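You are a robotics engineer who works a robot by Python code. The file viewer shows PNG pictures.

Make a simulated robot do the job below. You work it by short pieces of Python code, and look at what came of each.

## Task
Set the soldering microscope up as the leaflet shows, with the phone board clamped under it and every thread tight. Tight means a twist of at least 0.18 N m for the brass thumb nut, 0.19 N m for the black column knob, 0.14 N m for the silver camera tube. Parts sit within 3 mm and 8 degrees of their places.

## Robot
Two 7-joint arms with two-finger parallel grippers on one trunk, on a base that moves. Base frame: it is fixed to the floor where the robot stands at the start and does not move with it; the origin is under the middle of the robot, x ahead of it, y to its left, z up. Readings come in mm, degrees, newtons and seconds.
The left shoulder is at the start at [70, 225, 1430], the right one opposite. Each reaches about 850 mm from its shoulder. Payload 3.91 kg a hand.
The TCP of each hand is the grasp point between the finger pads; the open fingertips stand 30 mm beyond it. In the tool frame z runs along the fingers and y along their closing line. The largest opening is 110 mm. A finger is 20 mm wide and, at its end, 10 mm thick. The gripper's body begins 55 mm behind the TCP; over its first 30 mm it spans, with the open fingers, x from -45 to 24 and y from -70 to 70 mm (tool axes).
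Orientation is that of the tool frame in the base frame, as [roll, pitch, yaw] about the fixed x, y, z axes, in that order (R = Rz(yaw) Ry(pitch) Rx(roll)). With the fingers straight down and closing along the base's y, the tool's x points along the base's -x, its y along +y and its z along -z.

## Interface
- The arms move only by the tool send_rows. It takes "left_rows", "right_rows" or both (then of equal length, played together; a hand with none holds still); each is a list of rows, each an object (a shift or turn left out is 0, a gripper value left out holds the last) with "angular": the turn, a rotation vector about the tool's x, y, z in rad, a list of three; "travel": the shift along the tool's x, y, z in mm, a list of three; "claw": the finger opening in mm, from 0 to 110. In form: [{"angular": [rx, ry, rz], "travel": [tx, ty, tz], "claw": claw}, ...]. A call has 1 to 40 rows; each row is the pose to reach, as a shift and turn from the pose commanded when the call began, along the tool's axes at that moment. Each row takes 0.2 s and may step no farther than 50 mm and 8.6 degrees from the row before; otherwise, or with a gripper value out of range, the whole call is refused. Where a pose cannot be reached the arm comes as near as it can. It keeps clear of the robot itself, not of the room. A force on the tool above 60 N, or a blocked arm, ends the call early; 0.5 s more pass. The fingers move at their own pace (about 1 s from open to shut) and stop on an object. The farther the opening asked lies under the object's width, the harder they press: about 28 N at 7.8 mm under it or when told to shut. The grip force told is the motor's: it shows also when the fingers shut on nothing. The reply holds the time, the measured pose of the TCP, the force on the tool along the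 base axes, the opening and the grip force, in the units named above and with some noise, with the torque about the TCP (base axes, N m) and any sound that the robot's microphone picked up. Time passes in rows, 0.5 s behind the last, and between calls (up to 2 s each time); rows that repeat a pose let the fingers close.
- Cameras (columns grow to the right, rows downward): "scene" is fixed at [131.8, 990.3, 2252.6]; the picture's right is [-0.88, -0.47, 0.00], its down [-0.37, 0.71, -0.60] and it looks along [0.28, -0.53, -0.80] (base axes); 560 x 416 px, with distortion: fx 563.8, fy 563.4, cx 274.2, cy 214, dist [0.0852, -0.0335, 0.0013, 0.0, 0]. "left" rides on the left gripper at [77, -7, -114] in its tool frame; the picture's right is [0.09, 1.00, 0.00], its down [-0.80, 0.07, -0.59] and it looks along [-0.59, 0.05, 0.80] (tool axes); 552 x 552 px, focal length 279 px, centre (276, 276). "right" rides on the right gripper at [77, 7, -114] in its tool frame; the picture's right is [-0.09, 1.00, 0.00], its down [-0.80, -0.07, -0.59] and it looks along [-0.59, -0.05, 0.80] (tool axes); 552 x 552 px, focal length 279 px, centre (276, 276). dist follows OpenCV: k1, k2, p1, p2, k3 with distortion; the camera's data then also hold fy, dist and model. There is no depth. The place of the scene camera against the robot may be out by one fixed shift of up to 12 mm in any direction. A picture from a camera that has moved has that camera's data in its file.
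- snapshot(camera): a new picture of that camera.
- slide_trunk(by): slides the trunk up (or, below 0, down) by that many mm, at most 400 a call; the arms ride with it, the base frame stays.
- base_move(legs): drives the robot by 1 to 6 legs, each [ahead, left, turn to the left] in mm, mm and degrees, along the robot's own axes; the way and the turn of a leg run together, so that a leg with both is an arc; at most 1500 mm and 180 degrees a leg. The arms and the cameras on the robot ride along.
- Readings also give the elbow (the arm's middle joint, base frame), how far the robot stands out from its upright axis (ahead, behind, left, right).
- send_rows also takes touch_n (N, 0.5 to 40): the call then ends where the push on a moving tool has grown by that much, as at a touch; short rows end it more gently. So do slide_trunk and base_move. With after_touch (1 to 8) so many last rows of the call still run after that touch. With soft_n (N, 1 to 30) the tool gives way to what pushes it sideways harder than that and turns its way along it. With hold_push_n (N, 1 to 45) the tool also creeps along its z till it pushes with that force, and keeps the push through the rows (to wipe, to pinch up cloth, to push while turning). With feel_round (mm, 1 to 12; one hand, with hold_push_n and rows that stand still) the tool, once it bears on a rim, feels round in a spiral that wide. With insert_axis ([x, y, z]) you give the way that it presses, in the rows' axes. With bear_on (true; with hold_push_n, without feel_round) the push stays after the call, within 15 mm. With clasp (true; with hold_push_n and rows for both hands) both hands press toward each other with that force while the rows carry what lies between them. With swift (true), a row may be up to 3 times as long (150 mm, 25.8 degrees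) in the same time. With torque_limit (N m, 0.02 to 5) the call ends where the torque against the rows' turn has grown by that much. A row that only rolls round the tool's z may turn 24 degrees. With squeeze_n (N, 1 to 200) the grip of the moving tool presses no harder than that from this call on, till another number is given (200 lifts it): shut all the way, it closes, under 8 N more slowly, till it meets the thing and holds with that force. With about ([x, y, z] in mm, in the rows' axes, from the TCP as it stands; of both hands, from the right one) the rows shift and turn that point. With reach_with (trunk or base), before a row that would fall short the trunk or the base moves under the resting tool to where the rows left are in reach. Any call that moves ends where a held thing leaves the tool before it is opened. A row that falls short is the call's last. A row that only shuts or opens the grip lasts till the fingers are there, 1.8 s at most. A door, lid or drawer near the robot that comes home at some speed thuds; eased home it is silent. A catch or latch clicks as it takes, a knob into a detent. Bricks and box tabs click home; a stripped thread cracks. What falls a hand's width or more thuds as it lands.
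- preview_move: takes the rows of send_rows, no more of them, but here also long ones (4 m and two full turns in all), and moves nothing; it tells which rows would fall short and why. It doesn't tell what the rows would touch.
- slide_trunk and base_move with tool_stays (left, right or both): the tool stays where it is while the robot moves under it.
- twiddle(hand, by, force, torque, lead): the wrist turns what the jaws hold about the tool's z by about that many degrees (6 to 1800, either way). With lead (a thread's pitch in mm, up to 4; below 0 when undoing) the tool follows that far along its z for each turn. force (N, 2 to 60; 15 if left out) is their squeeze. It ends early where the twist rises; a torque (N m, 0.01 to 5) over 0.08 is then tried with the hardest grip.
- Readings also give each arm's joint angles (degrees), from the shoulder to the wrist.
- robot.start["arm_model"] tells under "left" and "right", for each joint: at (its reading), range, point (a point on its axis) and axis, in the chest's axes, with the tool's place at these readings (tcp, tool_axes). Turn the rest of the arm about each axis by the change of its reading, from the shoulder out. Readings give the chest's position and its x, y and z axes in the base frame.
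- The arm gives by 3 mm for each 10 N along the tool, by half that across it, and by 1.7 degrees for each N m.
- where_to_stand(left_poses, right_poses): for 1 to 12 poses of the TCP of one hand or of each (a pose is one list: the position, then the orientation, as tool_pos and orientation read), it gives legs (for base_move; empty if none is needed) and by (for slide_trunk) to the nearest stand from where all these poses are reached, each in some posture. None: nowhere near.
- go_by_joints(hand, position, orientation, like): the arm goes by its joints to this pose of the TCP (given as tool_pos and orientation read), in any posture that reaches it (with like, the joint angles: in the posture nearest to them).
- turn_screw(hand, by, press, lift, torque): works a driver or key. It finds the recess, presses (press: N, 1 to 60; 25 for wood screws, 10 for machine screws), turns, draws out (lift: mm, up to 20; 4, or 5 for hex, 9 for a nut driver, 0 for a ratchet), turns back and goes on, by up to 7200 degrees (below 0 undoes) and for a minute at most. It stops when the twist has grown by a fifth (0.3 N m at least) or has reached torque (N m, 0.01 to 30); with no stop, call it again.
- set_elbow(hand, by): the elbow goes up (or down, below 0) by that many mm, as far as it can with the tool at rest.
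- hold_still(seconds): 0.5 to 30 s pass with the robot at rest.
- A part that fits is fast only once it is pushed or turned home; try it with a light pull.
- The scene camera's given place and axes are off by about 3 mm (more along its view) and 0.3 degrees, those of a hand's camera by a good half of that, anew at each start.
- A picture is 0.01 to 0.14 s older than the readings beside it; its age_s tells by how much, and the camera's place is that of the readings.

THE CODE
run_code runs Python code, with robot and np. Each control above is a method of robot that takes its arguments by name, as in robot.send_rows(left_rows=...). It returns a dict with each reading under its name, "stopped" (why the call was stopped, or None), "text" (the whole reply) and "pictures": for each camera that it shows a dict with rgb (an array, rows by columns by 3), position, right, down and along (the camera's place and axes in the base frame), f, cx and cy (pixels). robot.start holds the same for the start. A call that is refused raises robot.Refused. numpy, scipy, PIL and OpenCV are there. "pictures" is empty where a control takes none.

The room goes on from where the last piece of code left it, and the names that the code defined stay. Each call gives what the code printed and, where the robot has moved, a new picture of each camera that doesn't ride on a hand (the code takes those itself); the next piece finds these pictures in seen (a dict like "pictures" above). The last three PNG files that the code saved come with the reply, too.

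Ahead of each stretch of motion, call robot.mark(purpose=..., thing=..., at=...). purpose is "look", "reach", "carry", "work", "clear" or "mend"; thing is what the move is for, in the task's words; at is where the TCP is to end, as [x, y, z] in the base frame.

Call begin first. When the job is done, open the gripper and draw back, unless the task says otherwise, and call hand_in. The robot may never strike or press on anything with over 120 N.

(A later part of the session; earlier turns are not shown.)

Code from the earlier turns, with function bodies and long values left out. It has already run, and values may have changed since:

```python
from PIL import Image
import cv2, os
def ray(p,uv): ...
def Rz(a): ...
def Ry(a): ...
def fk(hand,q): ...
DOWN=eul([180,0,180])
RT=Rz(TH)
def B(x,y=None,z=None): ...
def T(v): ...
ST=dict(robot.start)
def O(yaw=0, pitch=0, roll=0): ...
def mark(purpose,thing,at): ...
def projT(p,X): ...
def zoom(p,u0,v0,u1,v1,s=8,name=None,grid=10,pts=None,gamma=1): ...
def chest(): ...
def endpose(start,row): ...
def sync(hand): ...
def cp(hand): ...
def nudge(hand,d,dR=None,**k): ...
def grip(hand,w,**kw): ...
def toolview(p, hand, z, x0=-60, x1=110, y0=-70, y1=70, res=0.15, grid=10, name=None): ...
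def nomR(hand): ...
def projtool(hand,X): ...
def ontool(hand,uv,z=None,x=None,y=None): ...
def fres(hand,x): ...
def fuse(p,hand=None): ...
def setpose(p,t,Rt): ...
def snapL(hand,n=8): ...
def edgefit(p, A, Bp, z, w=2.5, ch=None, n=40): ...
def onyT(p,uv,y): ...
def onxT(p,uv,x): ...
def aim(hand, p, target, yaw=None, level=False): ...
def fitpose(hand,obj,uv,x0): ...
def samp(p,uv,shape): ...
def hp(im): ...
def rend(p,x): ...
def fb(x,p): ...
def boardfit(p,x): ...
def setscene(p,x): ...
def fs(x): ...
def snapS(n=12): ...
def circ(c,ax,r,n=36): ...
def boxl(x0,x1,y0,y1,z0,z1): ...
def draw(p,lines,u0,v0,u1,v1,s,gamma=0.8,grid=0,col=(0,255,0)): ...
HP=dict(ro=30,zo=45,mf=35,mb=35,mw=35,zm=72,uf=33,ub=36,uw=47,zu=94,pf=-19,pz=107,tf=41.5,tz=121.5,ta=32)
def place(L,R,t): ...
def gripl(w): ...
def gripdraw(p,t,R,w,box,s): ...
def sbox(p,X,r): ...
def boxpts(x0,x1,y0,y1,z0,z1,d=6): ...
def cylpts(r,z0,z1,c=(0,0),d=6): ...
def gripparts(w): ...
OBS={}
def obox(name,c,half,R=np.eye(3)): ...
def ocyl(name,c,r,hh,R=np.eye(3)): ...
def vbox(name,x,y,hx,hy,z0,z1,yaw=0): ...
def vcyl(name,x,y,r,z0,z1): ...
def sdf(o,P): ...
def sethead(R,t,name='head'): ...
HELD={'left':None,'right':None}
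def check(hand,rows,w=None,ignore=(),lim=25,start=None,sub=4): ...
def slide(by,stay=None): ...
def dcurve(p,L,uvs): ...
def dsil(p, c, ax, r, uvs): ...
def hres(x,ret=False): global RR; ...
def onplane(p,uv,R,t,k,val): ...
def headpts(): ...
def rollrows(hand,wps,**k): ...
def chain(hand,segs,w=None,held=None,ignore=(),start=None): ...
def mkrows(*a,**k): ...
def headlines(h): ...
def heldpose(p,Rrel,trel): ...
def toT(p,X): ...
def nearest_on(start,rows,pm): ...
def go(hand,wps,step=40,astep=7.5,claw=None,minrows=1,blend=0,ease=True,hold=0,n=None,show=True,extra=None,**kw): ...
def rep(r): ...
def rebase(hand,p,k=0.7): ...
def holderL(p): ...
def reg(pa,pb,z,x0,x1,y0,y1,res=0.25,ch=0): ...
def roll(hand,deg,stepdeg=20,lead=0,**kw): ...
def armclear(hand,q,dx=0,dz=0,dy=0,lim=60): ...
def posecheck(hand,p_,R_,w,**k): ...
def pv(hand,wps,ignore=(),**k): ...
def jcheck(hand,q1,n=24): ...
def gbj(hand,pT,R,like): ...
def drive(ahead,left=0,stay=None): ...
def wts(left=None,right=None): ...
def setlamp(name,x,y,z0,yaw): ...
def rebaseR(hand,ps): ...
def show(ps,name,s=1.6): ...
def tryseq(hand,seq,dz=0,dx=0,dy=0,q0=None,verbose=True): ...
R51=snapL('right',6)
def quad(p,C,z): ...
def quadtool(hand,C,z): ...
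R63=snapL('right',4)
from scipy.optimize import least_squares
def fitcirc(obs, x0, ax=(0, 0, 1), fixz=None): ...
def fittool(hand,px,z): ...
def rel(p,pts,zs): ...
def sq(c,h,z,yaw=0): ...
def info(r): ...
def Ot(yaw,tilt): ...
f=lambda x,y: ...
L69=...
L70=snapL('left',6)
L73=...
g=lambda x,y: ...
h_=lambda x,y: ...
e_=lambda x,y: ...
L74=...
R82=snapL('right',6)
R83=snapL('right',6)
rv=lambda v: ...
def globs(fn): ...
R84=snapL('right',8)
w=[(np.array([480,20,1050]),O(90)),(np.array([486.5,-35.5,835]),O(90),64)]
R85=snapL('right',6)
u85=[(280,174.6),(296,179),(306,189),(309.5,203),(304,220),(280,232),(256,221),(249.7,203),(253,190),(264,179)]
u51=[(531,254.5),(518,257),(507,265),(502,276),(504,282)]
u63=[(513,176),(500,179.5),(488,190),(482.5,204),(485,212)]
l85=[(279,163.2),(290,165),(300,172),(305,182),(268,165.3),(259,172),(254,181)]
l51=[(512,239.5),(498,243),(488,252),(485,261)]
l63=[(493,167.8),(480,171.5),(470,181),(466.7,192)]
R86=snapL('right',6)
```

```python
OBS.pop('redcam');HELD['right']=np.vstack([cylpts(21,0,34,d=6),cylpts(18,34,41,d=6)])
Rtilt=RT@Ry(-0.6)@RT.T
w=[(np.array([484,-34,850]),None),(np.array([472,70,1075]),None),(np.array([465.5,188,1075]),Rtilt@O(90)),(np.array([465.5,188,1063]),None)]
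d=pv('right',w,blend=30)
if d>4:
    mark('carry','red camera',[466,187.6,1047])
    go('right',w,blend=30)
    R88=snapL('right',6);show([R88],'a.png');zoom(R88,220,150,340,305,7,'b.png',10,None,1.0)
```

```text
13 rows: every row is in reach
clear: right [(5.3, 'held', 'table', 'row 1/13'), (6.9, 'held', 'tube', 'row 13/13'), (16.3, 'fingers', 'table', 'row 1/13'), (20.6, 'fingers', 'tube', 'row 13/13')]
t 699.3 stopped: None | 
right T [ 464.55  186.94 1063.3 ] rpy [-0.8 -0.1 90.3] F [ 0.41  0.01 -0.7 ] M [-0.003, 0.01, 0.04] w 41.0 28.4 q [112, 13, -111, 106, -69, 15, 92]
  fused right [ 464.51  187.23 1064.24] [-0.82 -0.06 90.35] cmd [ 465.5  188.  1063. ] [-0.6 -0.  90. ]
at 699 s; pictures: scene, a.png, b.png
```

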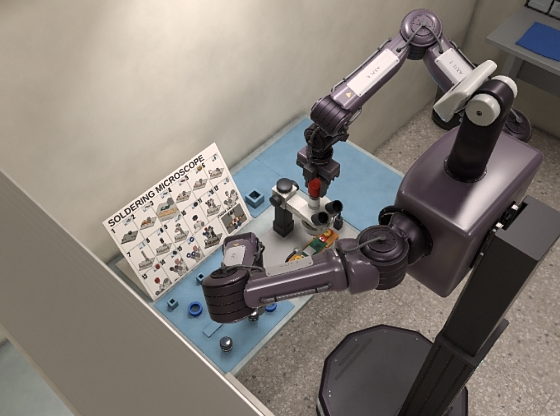

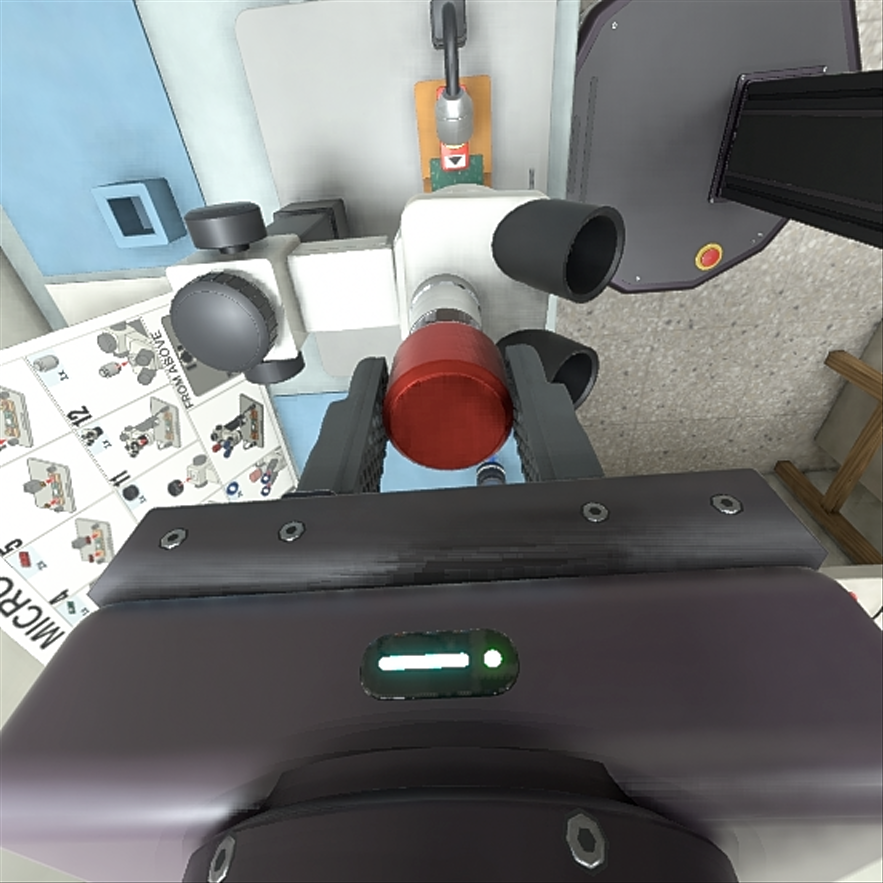

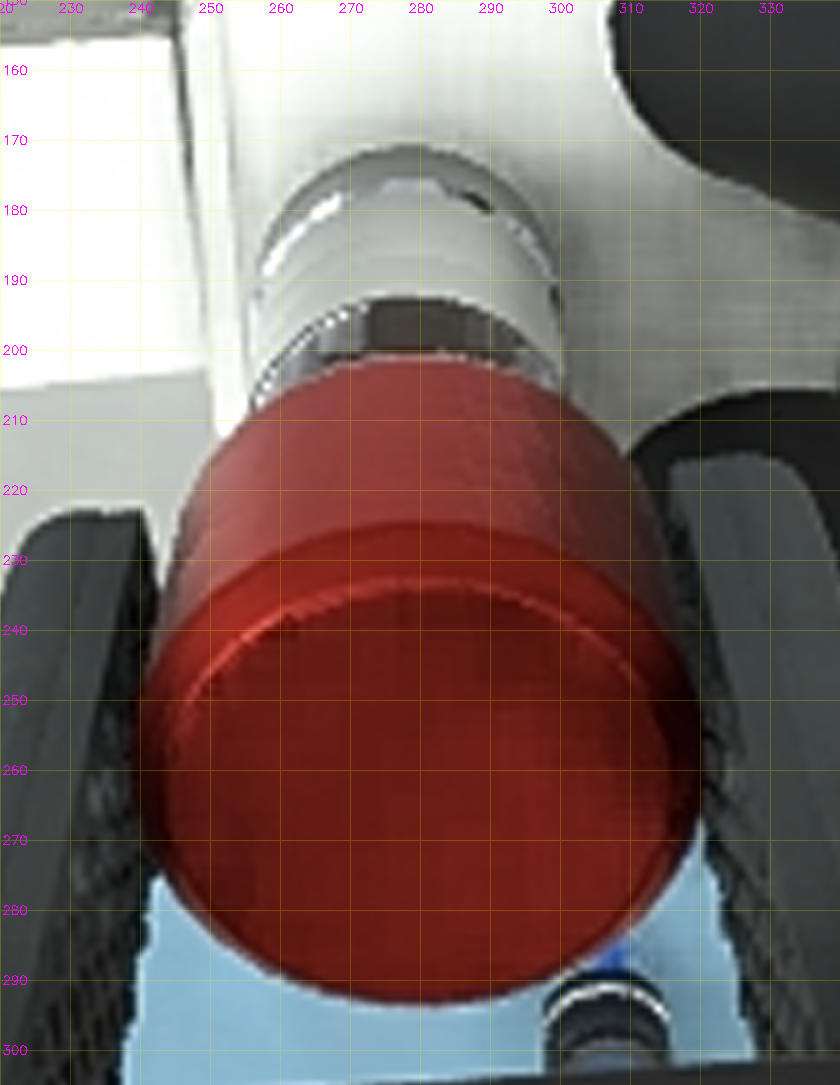

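```python
up=[(280,224.3),(296,227.5),(311,237),(319.5,252),(319,270),(305,287),(280,293.5),(255,287),(241,272),(239,256),(248,237),(263,227.5)]
for z in (2,4): fittool('right',up,z)
lo=[(280,200.5),(292,202.5),(303,208),(312,217),(268,202.5),(257,208.5),(249,217.5)]
for z in (32,34): fittool('right',lo,z);print(ontool('right',lo[0],z=z))
sh=[(279,192.2),(288,193.7),(296,199),(299.5,204),(269,194.3),(261,200),(256,207)]
for z in (56,58): fittool('right',sh,z);print(ontool('right',sh[0],z=z))
po=[(278,170.8),(288,173),(296,179.5),(299.5,188),(268,173),(260,180),(256.5,189)]
for z in (97,99): fittool('right',po,z);print(ontool('right',po[0],z=z))
```

```text
z 2 [ 0.   -0.03 20.47] rms 0.175775389334042
z 4 [-1.32 -0.12 20.82] rms 0.17881316001451822
z 32 [-0.95  0.57 20.99] rms 0.0963565924040721
[20.06  2.13 32.  ]
z 34 [-2.01  0.5  21.28] rms 0.09767902239026167
[19.29  2.08 34.  ]
z 56 [ 0.64 -0.1  15.53] rms 0.11846171704779963
[16.1   1.44 56.  ]
z 58 [-0.26 -0.16 15.71] rms 0.11985762951637459
[15.39  1.39 58.  ]
z 97 [ 0.79 -0.25 16.84] rms 0.06944507302281902
[17.47  1.13 97.  ]
z 99 [ 0.07 -0.31 17.  ] rms 0.07010417427718536
[16.9   1.09 99.  ]
at 699 s; pictures: none, as the robot has not moved
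```

```python
p=cp('right')+[0.5,-1.3,0]
r=go('right',[(np.array([p[0],p[1],1059]),None),(np.array([p[0]+0.2,p[1],1039]),None)],step=2.5,ease=False,touch_n=8)
R89=snapL('right',6);zoom(R89,220,150,340,305,6,'b.png',10,None,1.0)
```

```text
t 701.5 stopped: stopped in row 9 (right hand): the force on the tool changed by as much as was asked; the commanded pose now lies on the row's line, as far along as the tool got | heard: snap
right T [ 466.08  187.03 1048.2 ] rpy [-1.1  0.3 90.5] F [-1.93  1.04 -0.5 ] M [-0.016, -0.056, -0.01] w 41.0 27.6 q [110, 12, -112, 105, -68, 14, 91]
  fused right [ 465.57  187.02 1049.61] [-1.08  0.25 90.51] cmd [ 466.11  186.7  1048.2 ] [-0.6  0.  90. ]
at 702 s; pictures: scene, b.png
```

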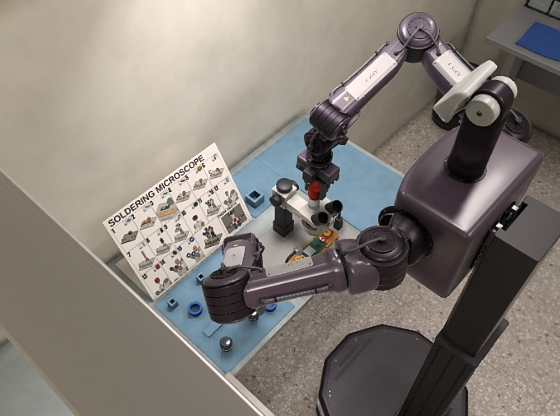

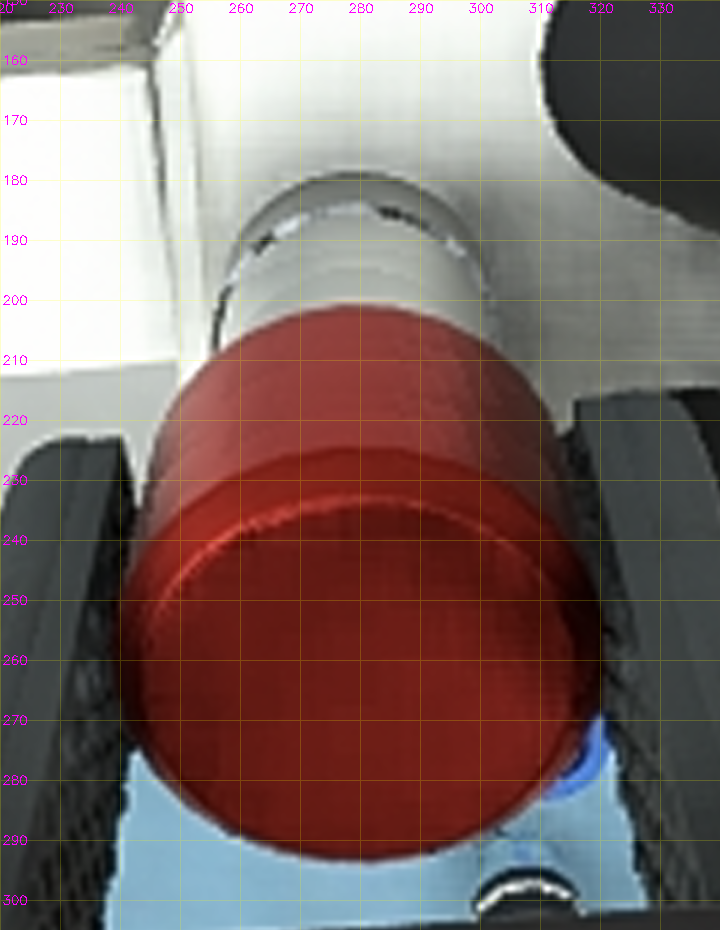

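```python
mark('clear','red camera',[470,-120,1060])
grip('right',60);HELD['right']=None
vcyl('redcam',466,187.3,21,1007,1049)
p=cp('right')
w=[(np.array([p[0]-0.7,p[1],1098]),None)]
if pv('right',w,step=20)>3:
    go('right',w,step=20)
    R90=snapL('right',8)
    w=[(np.array([470,60,1095]),O(90)),(np.array([480,-140,1000]),O(90))]
    if pv('right',w,blend=60)>8:
        go('right',w,blend=60)
    show([R90],'a.png')
    Image.fromarray(np.hstack([zoom(R82,245,45,440,240,4.5,None,10,None,0.5),zoom(R83,310,130,440,325,4.5,None,10,None,0.5)])).save('b.png')
    zoom(L73,200,195,345,285,8,'c.png',10,None,0.5)
```

```text
t 702.4 stopped: None | 
right T [ 466.45  186.82 1047.3 ] rpy [-0.9  0.2 89.8] F [-0.14 -0.66  0.  ] M [-0.005, 0.019, -0.01] w 59.9 0.1 q [110, 12, -112, 105, -68, 14, 92]
4 rows: every row is in reach
clear: right [(8.6, 'fingers', 'redcam', 'row 1/4'), (19.4, 'fingers', 'tube', 'row 1/4')]
t 704.2 stopped: None | 
right T [ 465.42  185.62 1097.9 ] rpy [-0.9  0.2 89.9] F [ 0.71 -0.33 -0.1 ] M [0.003, -0.01, 0.02] w 59.9 0.1 q [116, 14, -109, 106, -71, 20, 92]
  fused right [ 466.03  185.87 1098.52] [-0.87  0.13 89.92] cmd [ 465.41  186.7  1098.  ] [-0.6  0.  90. ]
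10 rows: every row is in reach
clear: right [(20.5, 'fingers', 'redcam', 'row 1/10')]
t 707.4 stopped: None | 
right T [ 481.11 -138.96 1001.3 ] rpy [-0.3  0.1 90. ] F [-0.29 -0.08 -0.3 ] M [0.008, -0.029, -0.05] w 59.9 0.1 q [114, 64, -129, 110, -70, 4, 42]
at 707 s; pictures: scene, a.png, b.png, c.png
```

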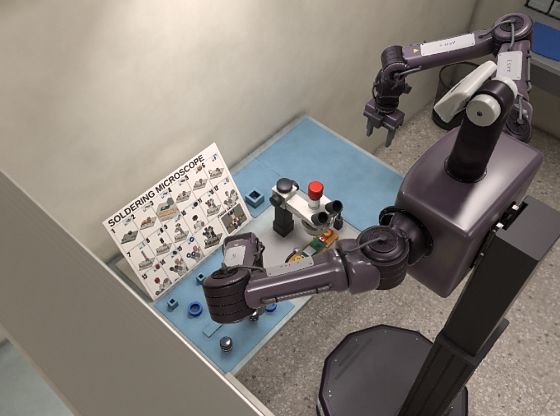

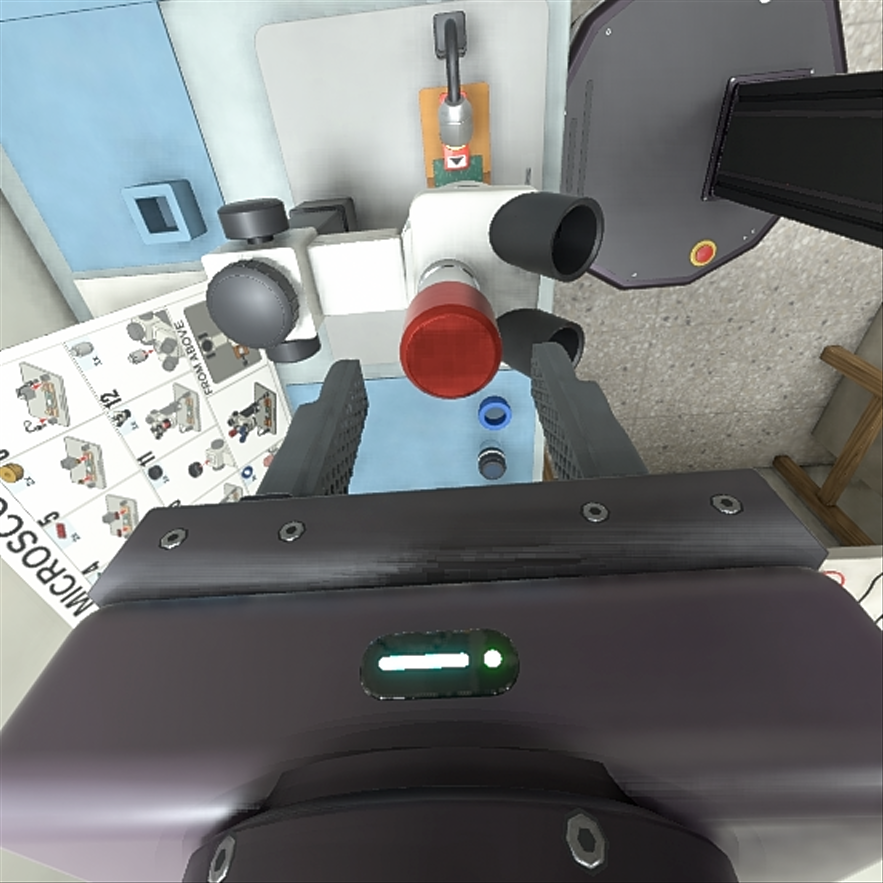

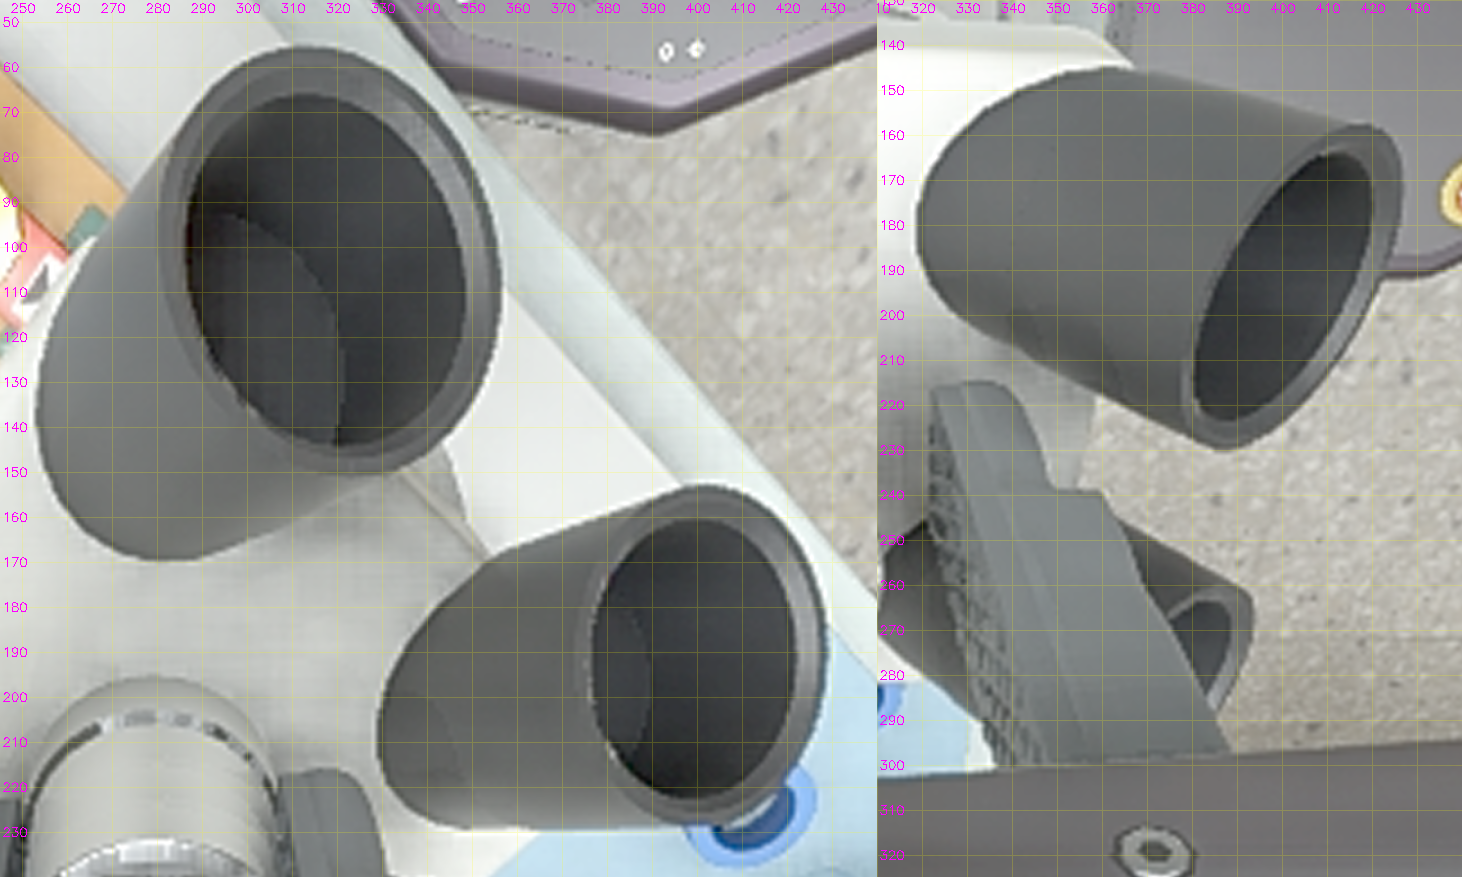

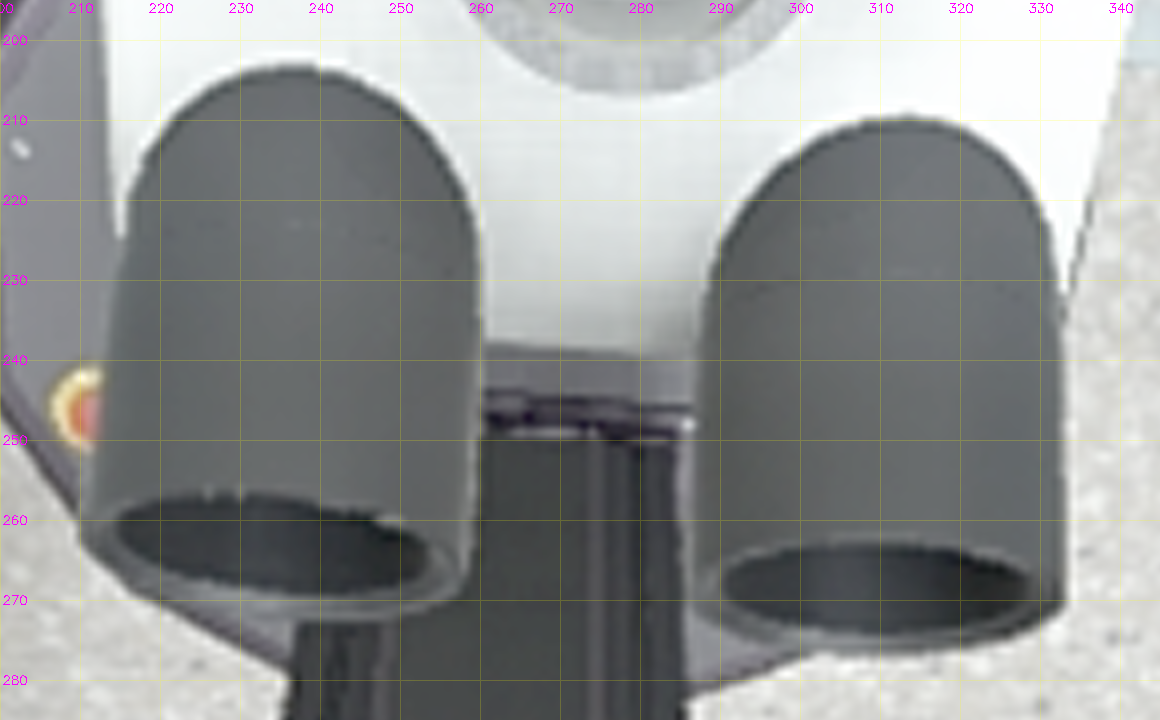

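```python
oR82=[(313,55.3),(330,58.5),(346,72),(355,95),(356.5,110),(352,133),(340,146.5),(325,150),(310,147),(284,117),(280,97),(284,75),(297,60)]
oL82=[(402,152.7),(417,158),(426,173),(428.7,190),(425,208),(414,223),(400,228),(386,224),(376,210),(372.5,192),(377,172),(388,157.5)]
oR83=[(418,157.3),(425,162),(427,172),(423,190),(412,210),(398,225),(387,230),(379.5,225),(377.5,214),(382,195),(393,175),(406,162)]
oL73=[(210,261),(216,268.5),(230,272),(243,272.5),(255,270),(258,266)];oR73=[(287,269),(295,274),(311,276.7),(325,274.5),(333,269.5)]
sil=[(R83,-1,[(368,145.3),(390,150.5),(412,156)]),(R83,-1,[(342,208),(360,217),(380,227.5)]),(R82,-1,[(275,86),(285,72),(312,158.7),(330,151.5)]),(R82,1,[(358,167),(375,161),(392,154.5),(355,229.2),(375,229),(395,228.6)])]
silL=[(L73,1,[(215.3,226),(212.8,245),(260,230),(259.5,255)]),(L73,-1,[(287.7,235),(286.8,260),(332.3,235),(333.2,260)])]
def tubefit(rims,sils,x0):
    def geo(x):
        R_=Rz(180+x[5]);a=R_@np.array([np.sin(np.radians(x[4])),0,np.cos(np.radians(x[4]))]);s=R_@np.array([0,-1,0])
        return np.array(x[:3]),a,s
    def res(x):
        c,a,s=geo(x);o=[]
        for p,sg,px in rims:
            m=c+sg*s*x[3]
            for uv in px:
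                P=circ(m,a,x[6],180);q=projT(p,P);o.append(np.min(np.linalg.norm(q-uv,axis=1)**2)**.5*np.sign(cv2.pointPolygonTest(q.astype(np.float32),(float(uv[0]),float(uv[1])),False)) if False else cv2.pointPolygonTest(q.astype(np.float32),(float(uv[0]),float(uv[1])),True))
        for p,sg,px in sils:
            m=c+sg*s*x[3]
            for uv in px:
                oo,dd=ray(p,uv);oo=T(oo);dd=T(dd);nn=np.cross(dd,a);nn/=np.linalg.norm(nn);o.append(1.7*(abs((oo-m)@nn)-x[6]))
        return np.array(o)
    s=least_squares(res,x0,diff_step=None,x_scale=1,jac='3-point',method='trf',**{}) if False else least_squares(res,x0,jac=lambda x:np.array([(res(x+0.05*e)-res(x-0.05*e))/0.1 for e in np.eye(7)]).T)
    print(s.x,'rms',np.sqrt(np.mean(s.fun**2)));return s.x,geo(s.x)
x0=[406,187.5,990,30,35,0,17.9]
xr,gr=tubefit([(R82,-1,oR82),(R82,1,oL82),(R83,-1,oR83)],sil,x0)
xa,ga=tubefit([(R82,-1,oR82),(R82,1,oL82),(R83,-1,oR83),(L73,1,oL73),(L73,-1,oR73)],sil+silL,x0)
c,a,s=ga
Ls=[circ(c+sg*s*xa[3]-a*t,a,r_) for sg in(1,-1) for t,r_ in((0,xa[6]),(1.5,15))]
Image.fromarray(np.hstack([draw(R82,Ls,245,45,440,240,4,0.5),draw(R88,Ls,295,100,400,295,4,0.5),draw(L73,Ls,200,150,345,345,4,0.5)])).save('a.png')
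Image.fromarray(np.hstack([zoom(L74,235,155,315,245,8,None,10,None,0.6),zoom(L70,0,115,50,205,8,None,10,None,0.6),zoom(L69,0,100,80,190,8,None,10,None,0.6)])).save('b.png')
```

```text
[407.   186.55 995.06  27.03  35.43  -0.6   17.28] rms 1.1469787074252948
[406.77 188.3  991.02  27.94  36.67  -1.13  17.84] rms 1.8091545472995223
at 707 s; pictures: a.png, b.png
```

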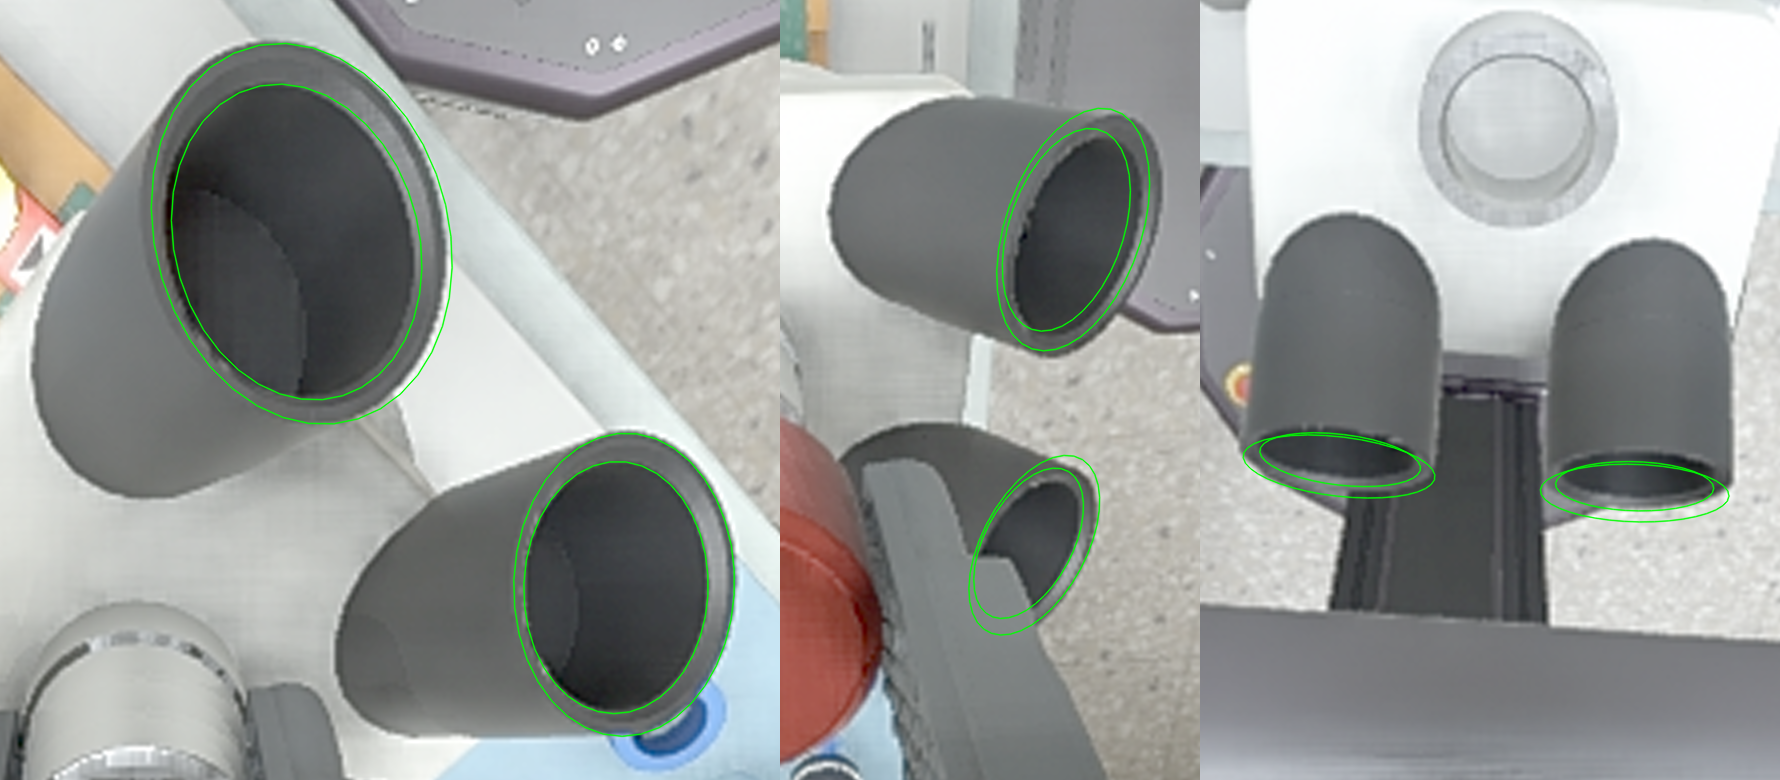

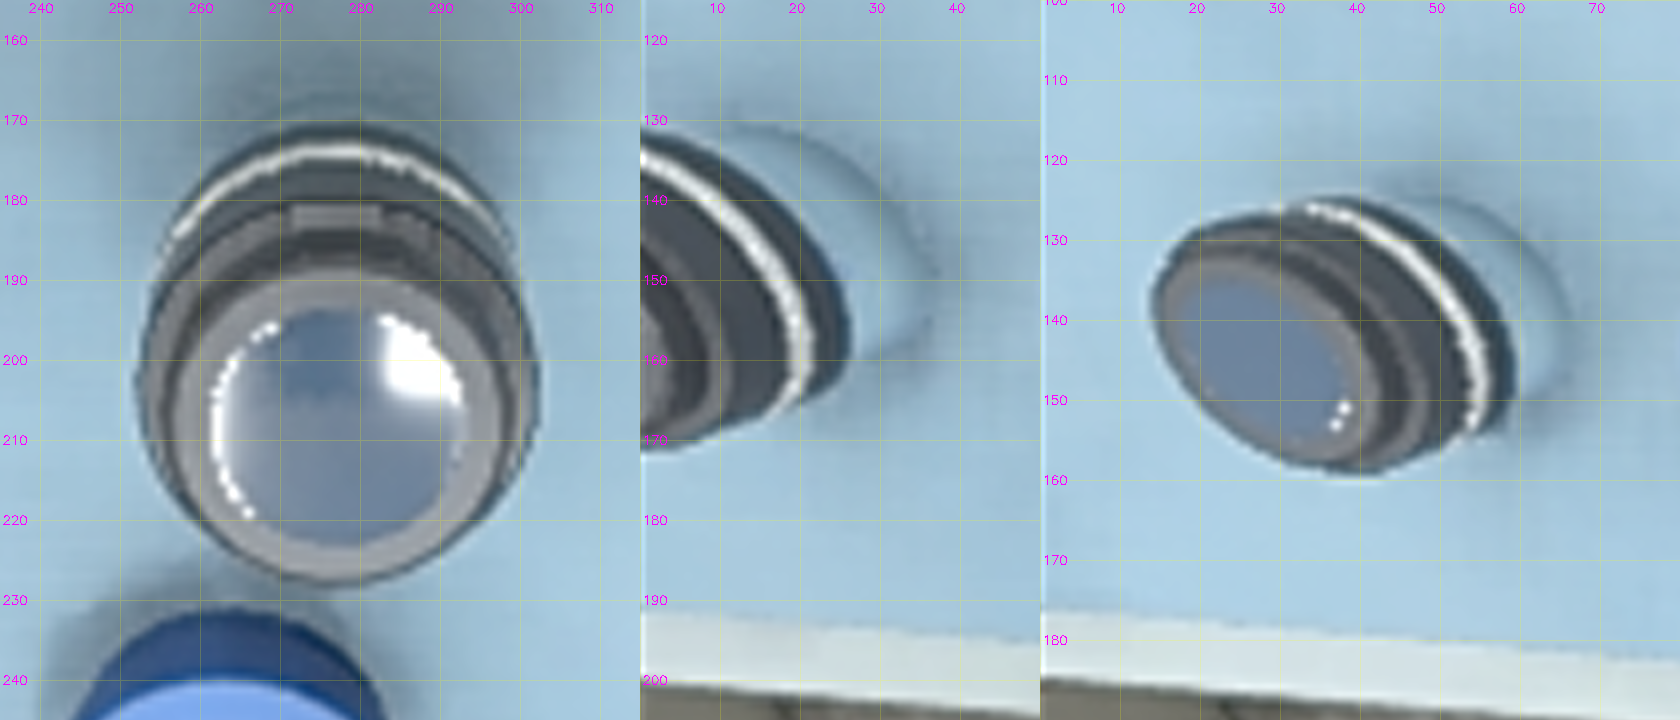

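```python
Image.fromarray(np.hstack([zoom(R84,300,115,400,265,6,None,10,None,0.5),zoom(R88,295,115,395,265,6,None,10,None,0.5),zoom(R90,295,110,395,260,6,None,10,None,0.5)])).save('a.png')
f69=lambda x,y:((x-1040)/8,100+y/8);f74=lambda x,y:(235+x/8,155+y/8)
top74=[f74(338,268),f74(450,310),f74(502,425),f74(455,540),f74(338,585),f74(222,540),f74(175,425),f74(225,312)]
top69=[f69(1222,256),f69(1300,285),f69(1365,355),f69(1380,420),f69(1335,467),f69(1230,430),f69(1160,340),f69(1152,295),f69(1175,265)]
k=fitcirc([(L74,top74),(L69,top69)],[435,483,775,14.5])
bt74=[f74(338,202),f74(470,250),f74(540,385),f74(520,480),f74(140,385),f74(165,490),f74(205,255)];bt69=[f69(1250,228),f69(1330,255),f69(1400,330),f69(1427,400),f69(1405,455)]
k=fitcirc([(L74,bt74),(L69,bt69)],[435,483,767,17.5])
bb74=[f74(338,122),f74(430,145),f74(495,205),f74(245,145),f74(180,205)];bb69=[f69(1345,195),f69(1420,225),f69(1490,295),f69(1517,375),f69(1505,415)]
k=fitcirc([(L74,bb74),(L69,bb69)],[435,483,747,17.5])
k=fitcirc([(L69,[f69(1430,198),f69(1500,225),f69(1555,290),f69(1570,350),f69(1550,395)])],[435,483,725,15],fixz=725)
```

```text
[435.09 481.58 771.69  14.5 ] rms 0.3016594465381412
[435.24 481.81 765.81  17.66] rms 0.3038450750246994
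[435.15 481.99 743.92  18.09] rms 0.056175732193387264
[434.6  482.23 725.    15.74] rms 0.13128651753534218
at 707 s; pictures: a.png
```

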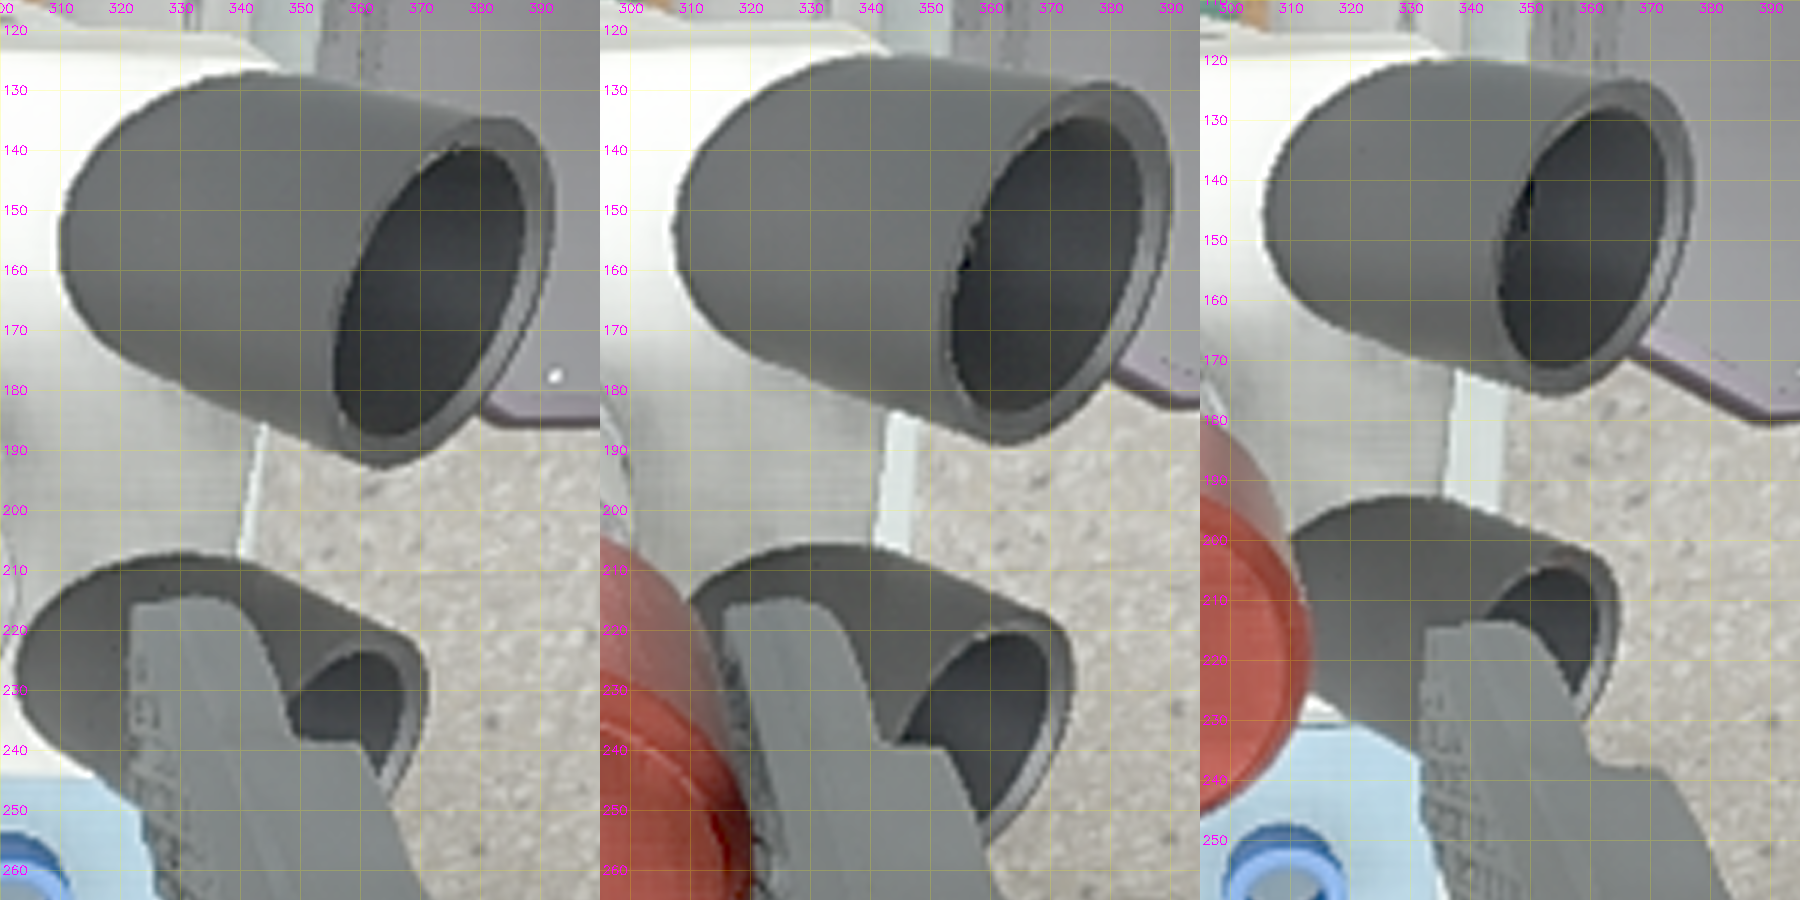

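```python
a84=lambda x,y:(300+x/6,115+y/6);a88=lambda x,y:(295+(x-600)/6,115+y/6);a90=lambda x,y:(295+(x-1200)/6,110+y/6)
rims=[(R83,-1,oR83),
 (R84,-1,[a84(*q) for q in[(495,116),(540,145),(557,210),(540,310),(490,400),(430,458),(385,468),(340,445),(327,380),(350,260),(410,160),(455,125)]]),
 (R84,1,[a84(*q) for q in[(405,637),(425,665),(428,700),(412,755),(392,783)]]),
 (R88,-1,[a88(*q) for q in[(1105,82),(1155,115),(1173,185),(1160,280),(1115,370),(1055,432),(1005,446),(955,415),(940,345),(960,225),(1015,125),(1060,90)]]),
 (R88,1,[a88(*q) for q in[(1045,615),(1068,645),(1075,690),(1055,760),(1020,815),(995,838)]]),
 (R90,-1,[a90(*q) for q in[(1630,78),(1675,105),(1694,170),(1682,255),(1645,335),(1595,385),(1555,396),(1505,365),(1490,300),(1505,195),(1550,110),(1590,85)]]),
 (R90,1,[a90(*q) for q in[(1590,550),(1613,575),(1620,620),(1608,675),(1588,712)]])]
sils=[(R83,-1,[(368,145.3),(390,150.5),(412,156)]),(R83,-1,[(342,208),(360,217),(380,227.5)]),
 (R84,-1,[a84(*q) for q in[(300,72),(400,93),(480,113),(140,365),(250,418),(340,457)]]),
 (R88,-1,[a88(*q) for q in[(900,55),(1000,67),(1080,77),(780,365),(880,405),(965,437)]]),
 (R90,-1,[a90(*q) for q in[(1480,59),(1550,67),(1610,74),(1350,338),(1440,368),(1520,390)]]),
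 (R84,1,[a84(*q) for q in[(270,568),(330,597),(390,627)]]),(R88,1,[a88(*q) for q in[(900,552),(970,580),(1030,606)]]),(R90,1,[a90(*q) for q in[(1470,503),(1530,525),(1575,543)]])]
def tubefit2(rims,sils,x0,pics,w0=0.6,fix={}):
    def geo(x):
        R_=Rz(180+x[5]);a=R_@np.array([np.sin(np.radians(x[4])),0,np.cos(np.radians(x[4]))]);s=R_@np.array([0,-1,0]);return np.array(x[:3]),a,s
    idx={id(p):i for i,p in enumerate(pics)}
    def res(x):
        c,a,s=geo(x);o=[];D=x[7:].reshape(-1,3)
        for p,sg,px in rims:
            m=c+sg*s*x[3]+D[idx[id(p)]];q=projT(p,circ(m,a,x[6],180)).astype(np.float32)
            o+=[cv2.pointPolygonTest(q,(float(uv[0]),float(uv[1])),True) for uv in px]
        for p,sg,px in sils:
            m=c+sg*s*x[3]+D[idx[id(p)]]
            for uv in px:
                oo,dd=ray(p,uv);oo=T(oo);dd=T(dd);nn=np.cross(dd,a);nn/=np.linalg.norm(nn);o.append(1.7*(abs((oo-m)@nn)-x[6]))
        return np.r_[o,w0*D.ravel(),[50*(x[i]-v) for i,v in fix.items()]]
    x0=np.r_[x0,np.zeros(3*len(pics))]
    s=least_squares(res,x0,jac=lambda x:np.array([(res(x+0.05*e)-res(x-0.05*e))/0.1 for e in np.eye(len(x))]).T)
    print(s.x[:7],'rms',np.sqrt(np.mean(s.fun**2)),s.x[7:].round(1));return s.x,geo(s.x)
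xb,gb=tubefit2(rims,sils,x0,[R83,R84,R88,R90])
xc,gc=tubefit2([(R82,-1,oR82),(R82,1,oL82)],sil[2:],x0,[R82],fix={6:xb[6]})
xd,gd=tubefit2([(L73,1,oL73),(L73,-1,oR73)],silL,x0,[L73],fix={6:xb[6]})
```

```text
[405.03 192.62 985.89  29.15  35.56  -3.67  18.46] rms 0.38377216849146173 [-0.3  0.8 -0.4 -0.1  0.  -0.  -0.1 -0.6  0.4  0.5 -0.2  0. ]
[406.83 189.57 986.38  29.16  35.15  -0.81  18.46] rms 0.4332585317624009 [-0. -0.  0.]
[404.12 187.69 981.71  29.8   33.22   1.49  18.46] rms 0.34589780821634303 [0. 0. 0.]
at 707 s; pictures: none, as the robot has not moved
```

```python
hy=-3.5
def Oe(yaw,hy_=None,tilt=35.5): return RT@Rz(hy if hy_ is None else hy_)@Ry(-tilt)@Rz(yaw)@DOWN
def mouths(c,hy_,sp=28.7,tilt=35.5):
    R_=Rz(180+hy_);a=R_@np.array([np.sin(np.radians(tilt)),0,np.cos(np.radians(tilt))]);s=R_@np.array([0,-1,0]);return np.array(c)+s*sp,np.array(c)-s*sp,a
mL,mR,axo=mouths([405.5,191,988],hy);print(mL,mR,axo)
HP['tf']=49;HP['tz']=122;HP['ta']=35.5
thd=np.array([454.3,187.8,866.0]);Rhd=Rz(180+hy);sethead(Rhd,thd)
for yw in (-90,-135,-180):
  for m in (mR,mL):
    w=[(np.array([430,470,930]),None),(m+axo*95+[0,90,0],Oe(yw)),(m+axo*70,None),(m+axo*30,None)]
    print(yw,m);pv('left',w,blend=30,ignore=('eyep1',))
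```

```text
[407.25 219.65 988.  ] [403.75 162.35 988.  ] [-0.58  0.04  0.81]
-90 [403.75 162.35 988.  ]
14 rows: left hand would fall short: row 8, 9, 10, 11, 12, 13 (row 8: joint 4, 5 at its end (1 is at the shoulder); short by 22.0 mm and 3.0 degrees; another posture of the arm reaches the last pose; with reach_with the robot looks for a place from which the rows are in reach)
clear: left [(10.9, 'fingers', 'head', 'row 14/14'), (14.1, 'fingers', 'redcam', 'row 14/14'), (20.0, 'fingers', 'tube', 'row 14/14')]
-90 [407.25 219.65 988.  ]
13 rows: left hand would fall short: row 7, 8, 9, 10, 11 (row 7: joint 4, 5 at its end (1 is at the shoulder); short by 22.0 mm and 4.0 degrees; another posture of the arm reaches the last pose; with reach_with the robot looks for a place from which the rows are in reach)
clear: left [(10.9, 'fingers', 'head', 'row 13/13'), (14.1, 'fingers', 'redcam', 'row 13/13'), (19.5, 'fingers', 'tube', 'row 13/13')]
-135 [403.75 162.35 988.  ]
15 rows: left hand would fall short: row 9, 10, 11, 12, 13, 14 (row 9: joint 4, 5 at its end (1 is at the shoulder); short by 20.0 mm and 5.0 degrees; another posture of the arm reaches the last pose; with reach_with the robot looks for a place from which the rows are in reach)
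clear: left [(10.2, 'fingers', 'head', 'row 15/15')]
-135 [407.25 219.65 988.  ]
15 rows: left hand would fall short: row 8, 9, 10, 11, 12, 13 (row 8: joint 4, 5 at its end (1 is at the shoulder); short by 7.0 mm and 2.0 degrees; another posture of the arm reaches the last pose; with reach_with the robot looks for a place from which the rows are in reach)
clear: left [(10.5, 'fingers', 'head', 'row 15/15'), (13.2, 'fingers', 'redcam', 'row 15/15'), (18.6, 'fingers', 'tube', 'row 15/15')]
-180 [403.75 162.35 988.  ]
20 rows: left hand would fall short: row 13, 14, 15, 16, 17, 18, 19, 20 (row 13: joint 4, 5 at its end (1 is at the shoulder); short by 11.0 mm and 4.0 degrees; another posture of the arm reaches the last pose; with reach_with the robot looks for a place from which the rows are in reach)
clear: left [(3.2, 'fingers', 'head', 'row 20/20')]
-180 [407.25 219.65 988.  ]
20 rows: left hand would fall short: row 12, 13, 14, 15, 16, 17, 18, 19 (row 12: joint 4, 5 at its end (1 is at the shoulder); short by 16.0 mm and 7.0 degrees; another posture of the arm reaches the last pose; with reach_with the robot looks for a place from which the rows are in reach)
clear: left [(3.7, 'fingers', 'head', 'row 20/20')]
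at 707 s; pictures: scene
```

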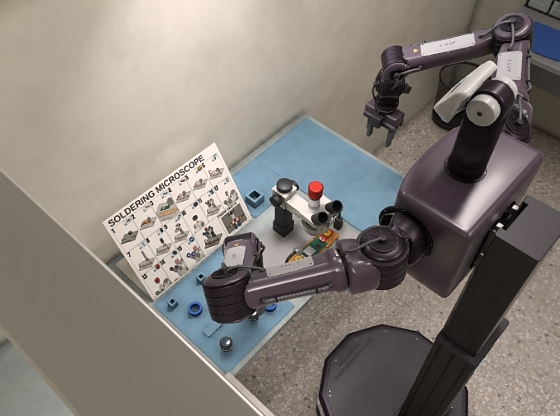

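```python
def seqL(yw=-90):
    S=[]
    for pk,m in (((435,482,777),mR),((426.4,600,777),mL),((428,419,757),mR),((581.5,578.8,757),mL)):
        pk=np.array(pk,float);S+=[(pk+[0,0,60],O(yw)),(pk,O(yw)),(pk+[0,0,120],O(yw)),(m+axo*85+[0,70,0],Oe(yw)),(m+axo*75,Oe(yw)),(m+axo*33,Oe(yw)),(m+axo*90,Oe(yw)),(m+axo*90+[0,100,0],Oe(yw))]
    return S
def fkT(hand,q,dx,dy,dz):
    c,A=chest();c=c+B(dx,dy,dz);x,R,P,_=fk(hand,q);return T(P@A.T+c)
def score(dx,dy,dz,yw=-90):
    res=tryseq('left',seqL(yw),dz,dx,dy,q0=ST['left_joint angles'],verbose=False)
    Q=np.array([r_[2] for r_ in res]);ok=sum(r_[0] for r_ in res)
    wr=np.array([fkT('left',q,dx,dy,dz)[5] for q in Q])
    return ok,len(res),'J4',Q[:,3].min(),Q[:,3].max(),'J2min',Q[:,1].min(),'J5',Q[:,4].min(),'J3',Q[:,2].min(),'J7',Q[:,6].max(),'wrist ahead',int(wr[:,0].min()-(47+dx))
for dx in(-50,-100,-150):
  for dy in(-70,0,70):
    for dz in(0,-100,-200):
        print(dx,dy,dz,score(dx,dy,dz))
```

```text
-50 -70 0 (19, 32, 'J4', np.int64(5), np.int64(141), 'J2min', np.int64(8), 'J5', np.int64(-81), 'J3', np.int64(-144), 'J7', np.int64(127), 'wrist ahead', 246)
-50 -70 -100 (16, 32, 'J4', np.int64(28), np.int64(141), 'J2min', np.int64(16), 'J5', np.int64(-81), 'J3', np.int64(-124), 'J7', np.int64(121), 'wrist ahead', 245)
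-50 -70 -200 (17, 32, 'J4', np.int64(49), np.int64(141), 'J2min', np.int64(22), 'J5', np.int64(-81), 'J3', np.int64(-144), 'J7', np.int64(111), 'wrist ahead', 246)
-50 0 0 (26, 32, 'J4', np.int64(13), np.int64(141), 'J2min', np.int64(-5), 'J5', np.int64(-81), 'J3', np.int64(-144), 'J7', np.int64(129), 'wrist ahead', 246)
-50 0 -100 (26, 32, 'J4', np.int64(45), np.int64(141), 'J2min', np.int64(1), 'J5', np.int64(-81), 'J3', np.int64(-125), 'J7', np.int64(124), 'wrist ahead', 241)
-50 0 -200 (25, 32, 'J4', np.int64(60), np.int64(141), 'J2min', np.int64(8), 'J5', np.int64(-81), 'J3', np.int64(-144), 'J7', np.int64(115), 'wrist ahead', 243)
-50 70 0 (32, 32, 'J4', np.int64(31), np.int64(140), 'J2min', np.int64(-16), 'J5', np.int64(-81), 'J3', np.int64(-144), 'J7', np.int64(129), 'wrist ahead', 244)
-50 70 -100 (30, 32, 'J4', np.int64(55), np.int64(141), 'J2min', np.int64(-11), 'J5', np.int64(-81), 'J3', np.int64(-136), 'J7', np.int64(124), 'wrist ahead', 241)
-50 70 -200 (32, 32, 'J4', np.int64(68), np.int64(139), 'J2min', np.int64(-6), 'J5', np.int64(-81), 'J3', np.int64(-135), 'J7', np.int64(116), 'wrist ahead', 243)
-100 -70 0 (27, 32, 'J4', np.int64(5), np.int64(141), 'J2min', np.int64(17), 'J5', np.int64(-81), 'J3', np.int64(-144), 'J7', np.int64(110), 'wrist ahead', 294)
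-100 -70 -100 (23, 32, 'J4', np.int64(10), np.int64(141), 'J2min', np.int64(20), 'J5', np.int64(-81), 'J3', np.int64(-144), 'J7', np.int64(109), 'wrist ahead', 295)
-100 -70 -200 (29, 32, 'J4', np.int64(15), np.int64(141), 'J2min', np.int64(22), 'J5', np.int64(-81), 'J3', np.int64(-144), 'J7', np.int64(103), 'wrist ahead', 290)
-100 0 0 (30, 32, 'J4', np.int64(14), np.int64(139), 'J2min', np.int64(3), 'J5', np.int64(-81), 'J3', np.int64(-144), 'J7', np.int64(115), 'wrist ahead', 293)
-100 0 -100 (29, 32, 'J4', np.int64(16), np.int64(141), 'J2min', np.int64(6), 'J5', np.int64(-81), 'J3', np.int64(-144), 'J7', np.int64(113), 'wrist ahead', 295)
-100 0 -200 (32, 32, 'J4', np.int64(37), np.int64(138), 'J2min', np.int64(9), 'J5', np.int64(-81), 'J3', np.int64(-140), 'J7', np.int64(106), 'wrist ahead', 293)
-100 70 0 (30, 32, 'J4', np.int64(5), np.int64(132), 'J2min', np.int64(-10), 'J5', np.int64(-81), 'J3', np.int64(-144), 'J7', np.int64(114), 'wrist ahead', 294)
-100 70 -100 (32, 32, 'J4', np.int64(26), np.int64(135), 'J2min', np.int64(-7), 'J5', np.int64(-81), 'J3', np.int64(-137), 'J7', np.int64(113), 'wrist ahead', 294)
-100 70 -200 (32, 32, 'J4', np.int64(45), np.int64(131), 'J2min', np.int64(-4), 'J5', np.int64(-81), 'J3', np.int64(-133), 'J7', np.int64(106), 'wrist ahead', 290)
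-150 -70 0 (29, 32, 'J4', np.int64(5), np.int64(133), 'J2min', np.int64(16), 'J5', np.int64(-81), 'J3', np.int64(-144), 'J7', np.int64(95), 'wrist ahead', 344)
-150 -70 -100 (29, 32, 'J4', np.int64(28), np.int64(136), 'J2min', np.int64(23), 'J5', np.int64(-81), 'J3', np.int64(-144), 'J7', np.int64(97), 'wrist ahead', 343)
-150 -70 -200 (29, 32, 'J4', np.int64(32), np.int64(131), 'J2min', np.int64(24), 'J5', np.int64(-81), 'J3', np.int64(-144), 'J7', np.int64(93), 'wrist ahead', 342)
-150 0 0 (29, 32, 'J4', np.int64(7), np.int64(130), 'J2min', np.int64(8), 'J5', np.int64(-81), 'J3', np.int64(-144), 'J7', np.int64(100), 'wrist ahead', 341)
-150 0 -100 (24, 32, 'J4', np.int64(5), np.int64(132), 'J2min', np.int64(-20), 'J5', np.int64(-81), 'J3', np.int64(-144), 'J7', np.int64(101), 'wrist ahead', 343)
-150 0 -200 (24, 32, 'J4', np.int64(5), np.int64(128), 'J2min', np.int64(-20), 'J5', np.int64(-81), 'J3', np.int64(-144), 'J7', np.int64(96), 'wrist ahead', 342)
-150 70 0 (29, 32, 'J4', np.int64(25), np.int64(124), 'J2min', np.int64(-5), 'J5', np.int64(-81), 'J3', np.int64(-144), 'J7', np.int64(102), 'wrist ahead', 343)
-150 70 -100 (24, 32, 'J4', np.int64(5), np.int64(126), 'J2min', np.int64(-20), 'J5', np.int64(-81), 'J3', np.int64(-144), 'J7', np.int64(102), 'wrist ahead', 341)
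-150 70 -200 (29, 32, 'J4', np.int64(15), np.int64(122), 'J2min', np.int64(-3), 'J5', np.int64(-81), 'J3', np.int64(-144), 'J7', np.int64(97), 'wrist ahead', 341)
at 707 s; pictures: none, as the robot has not moved
```

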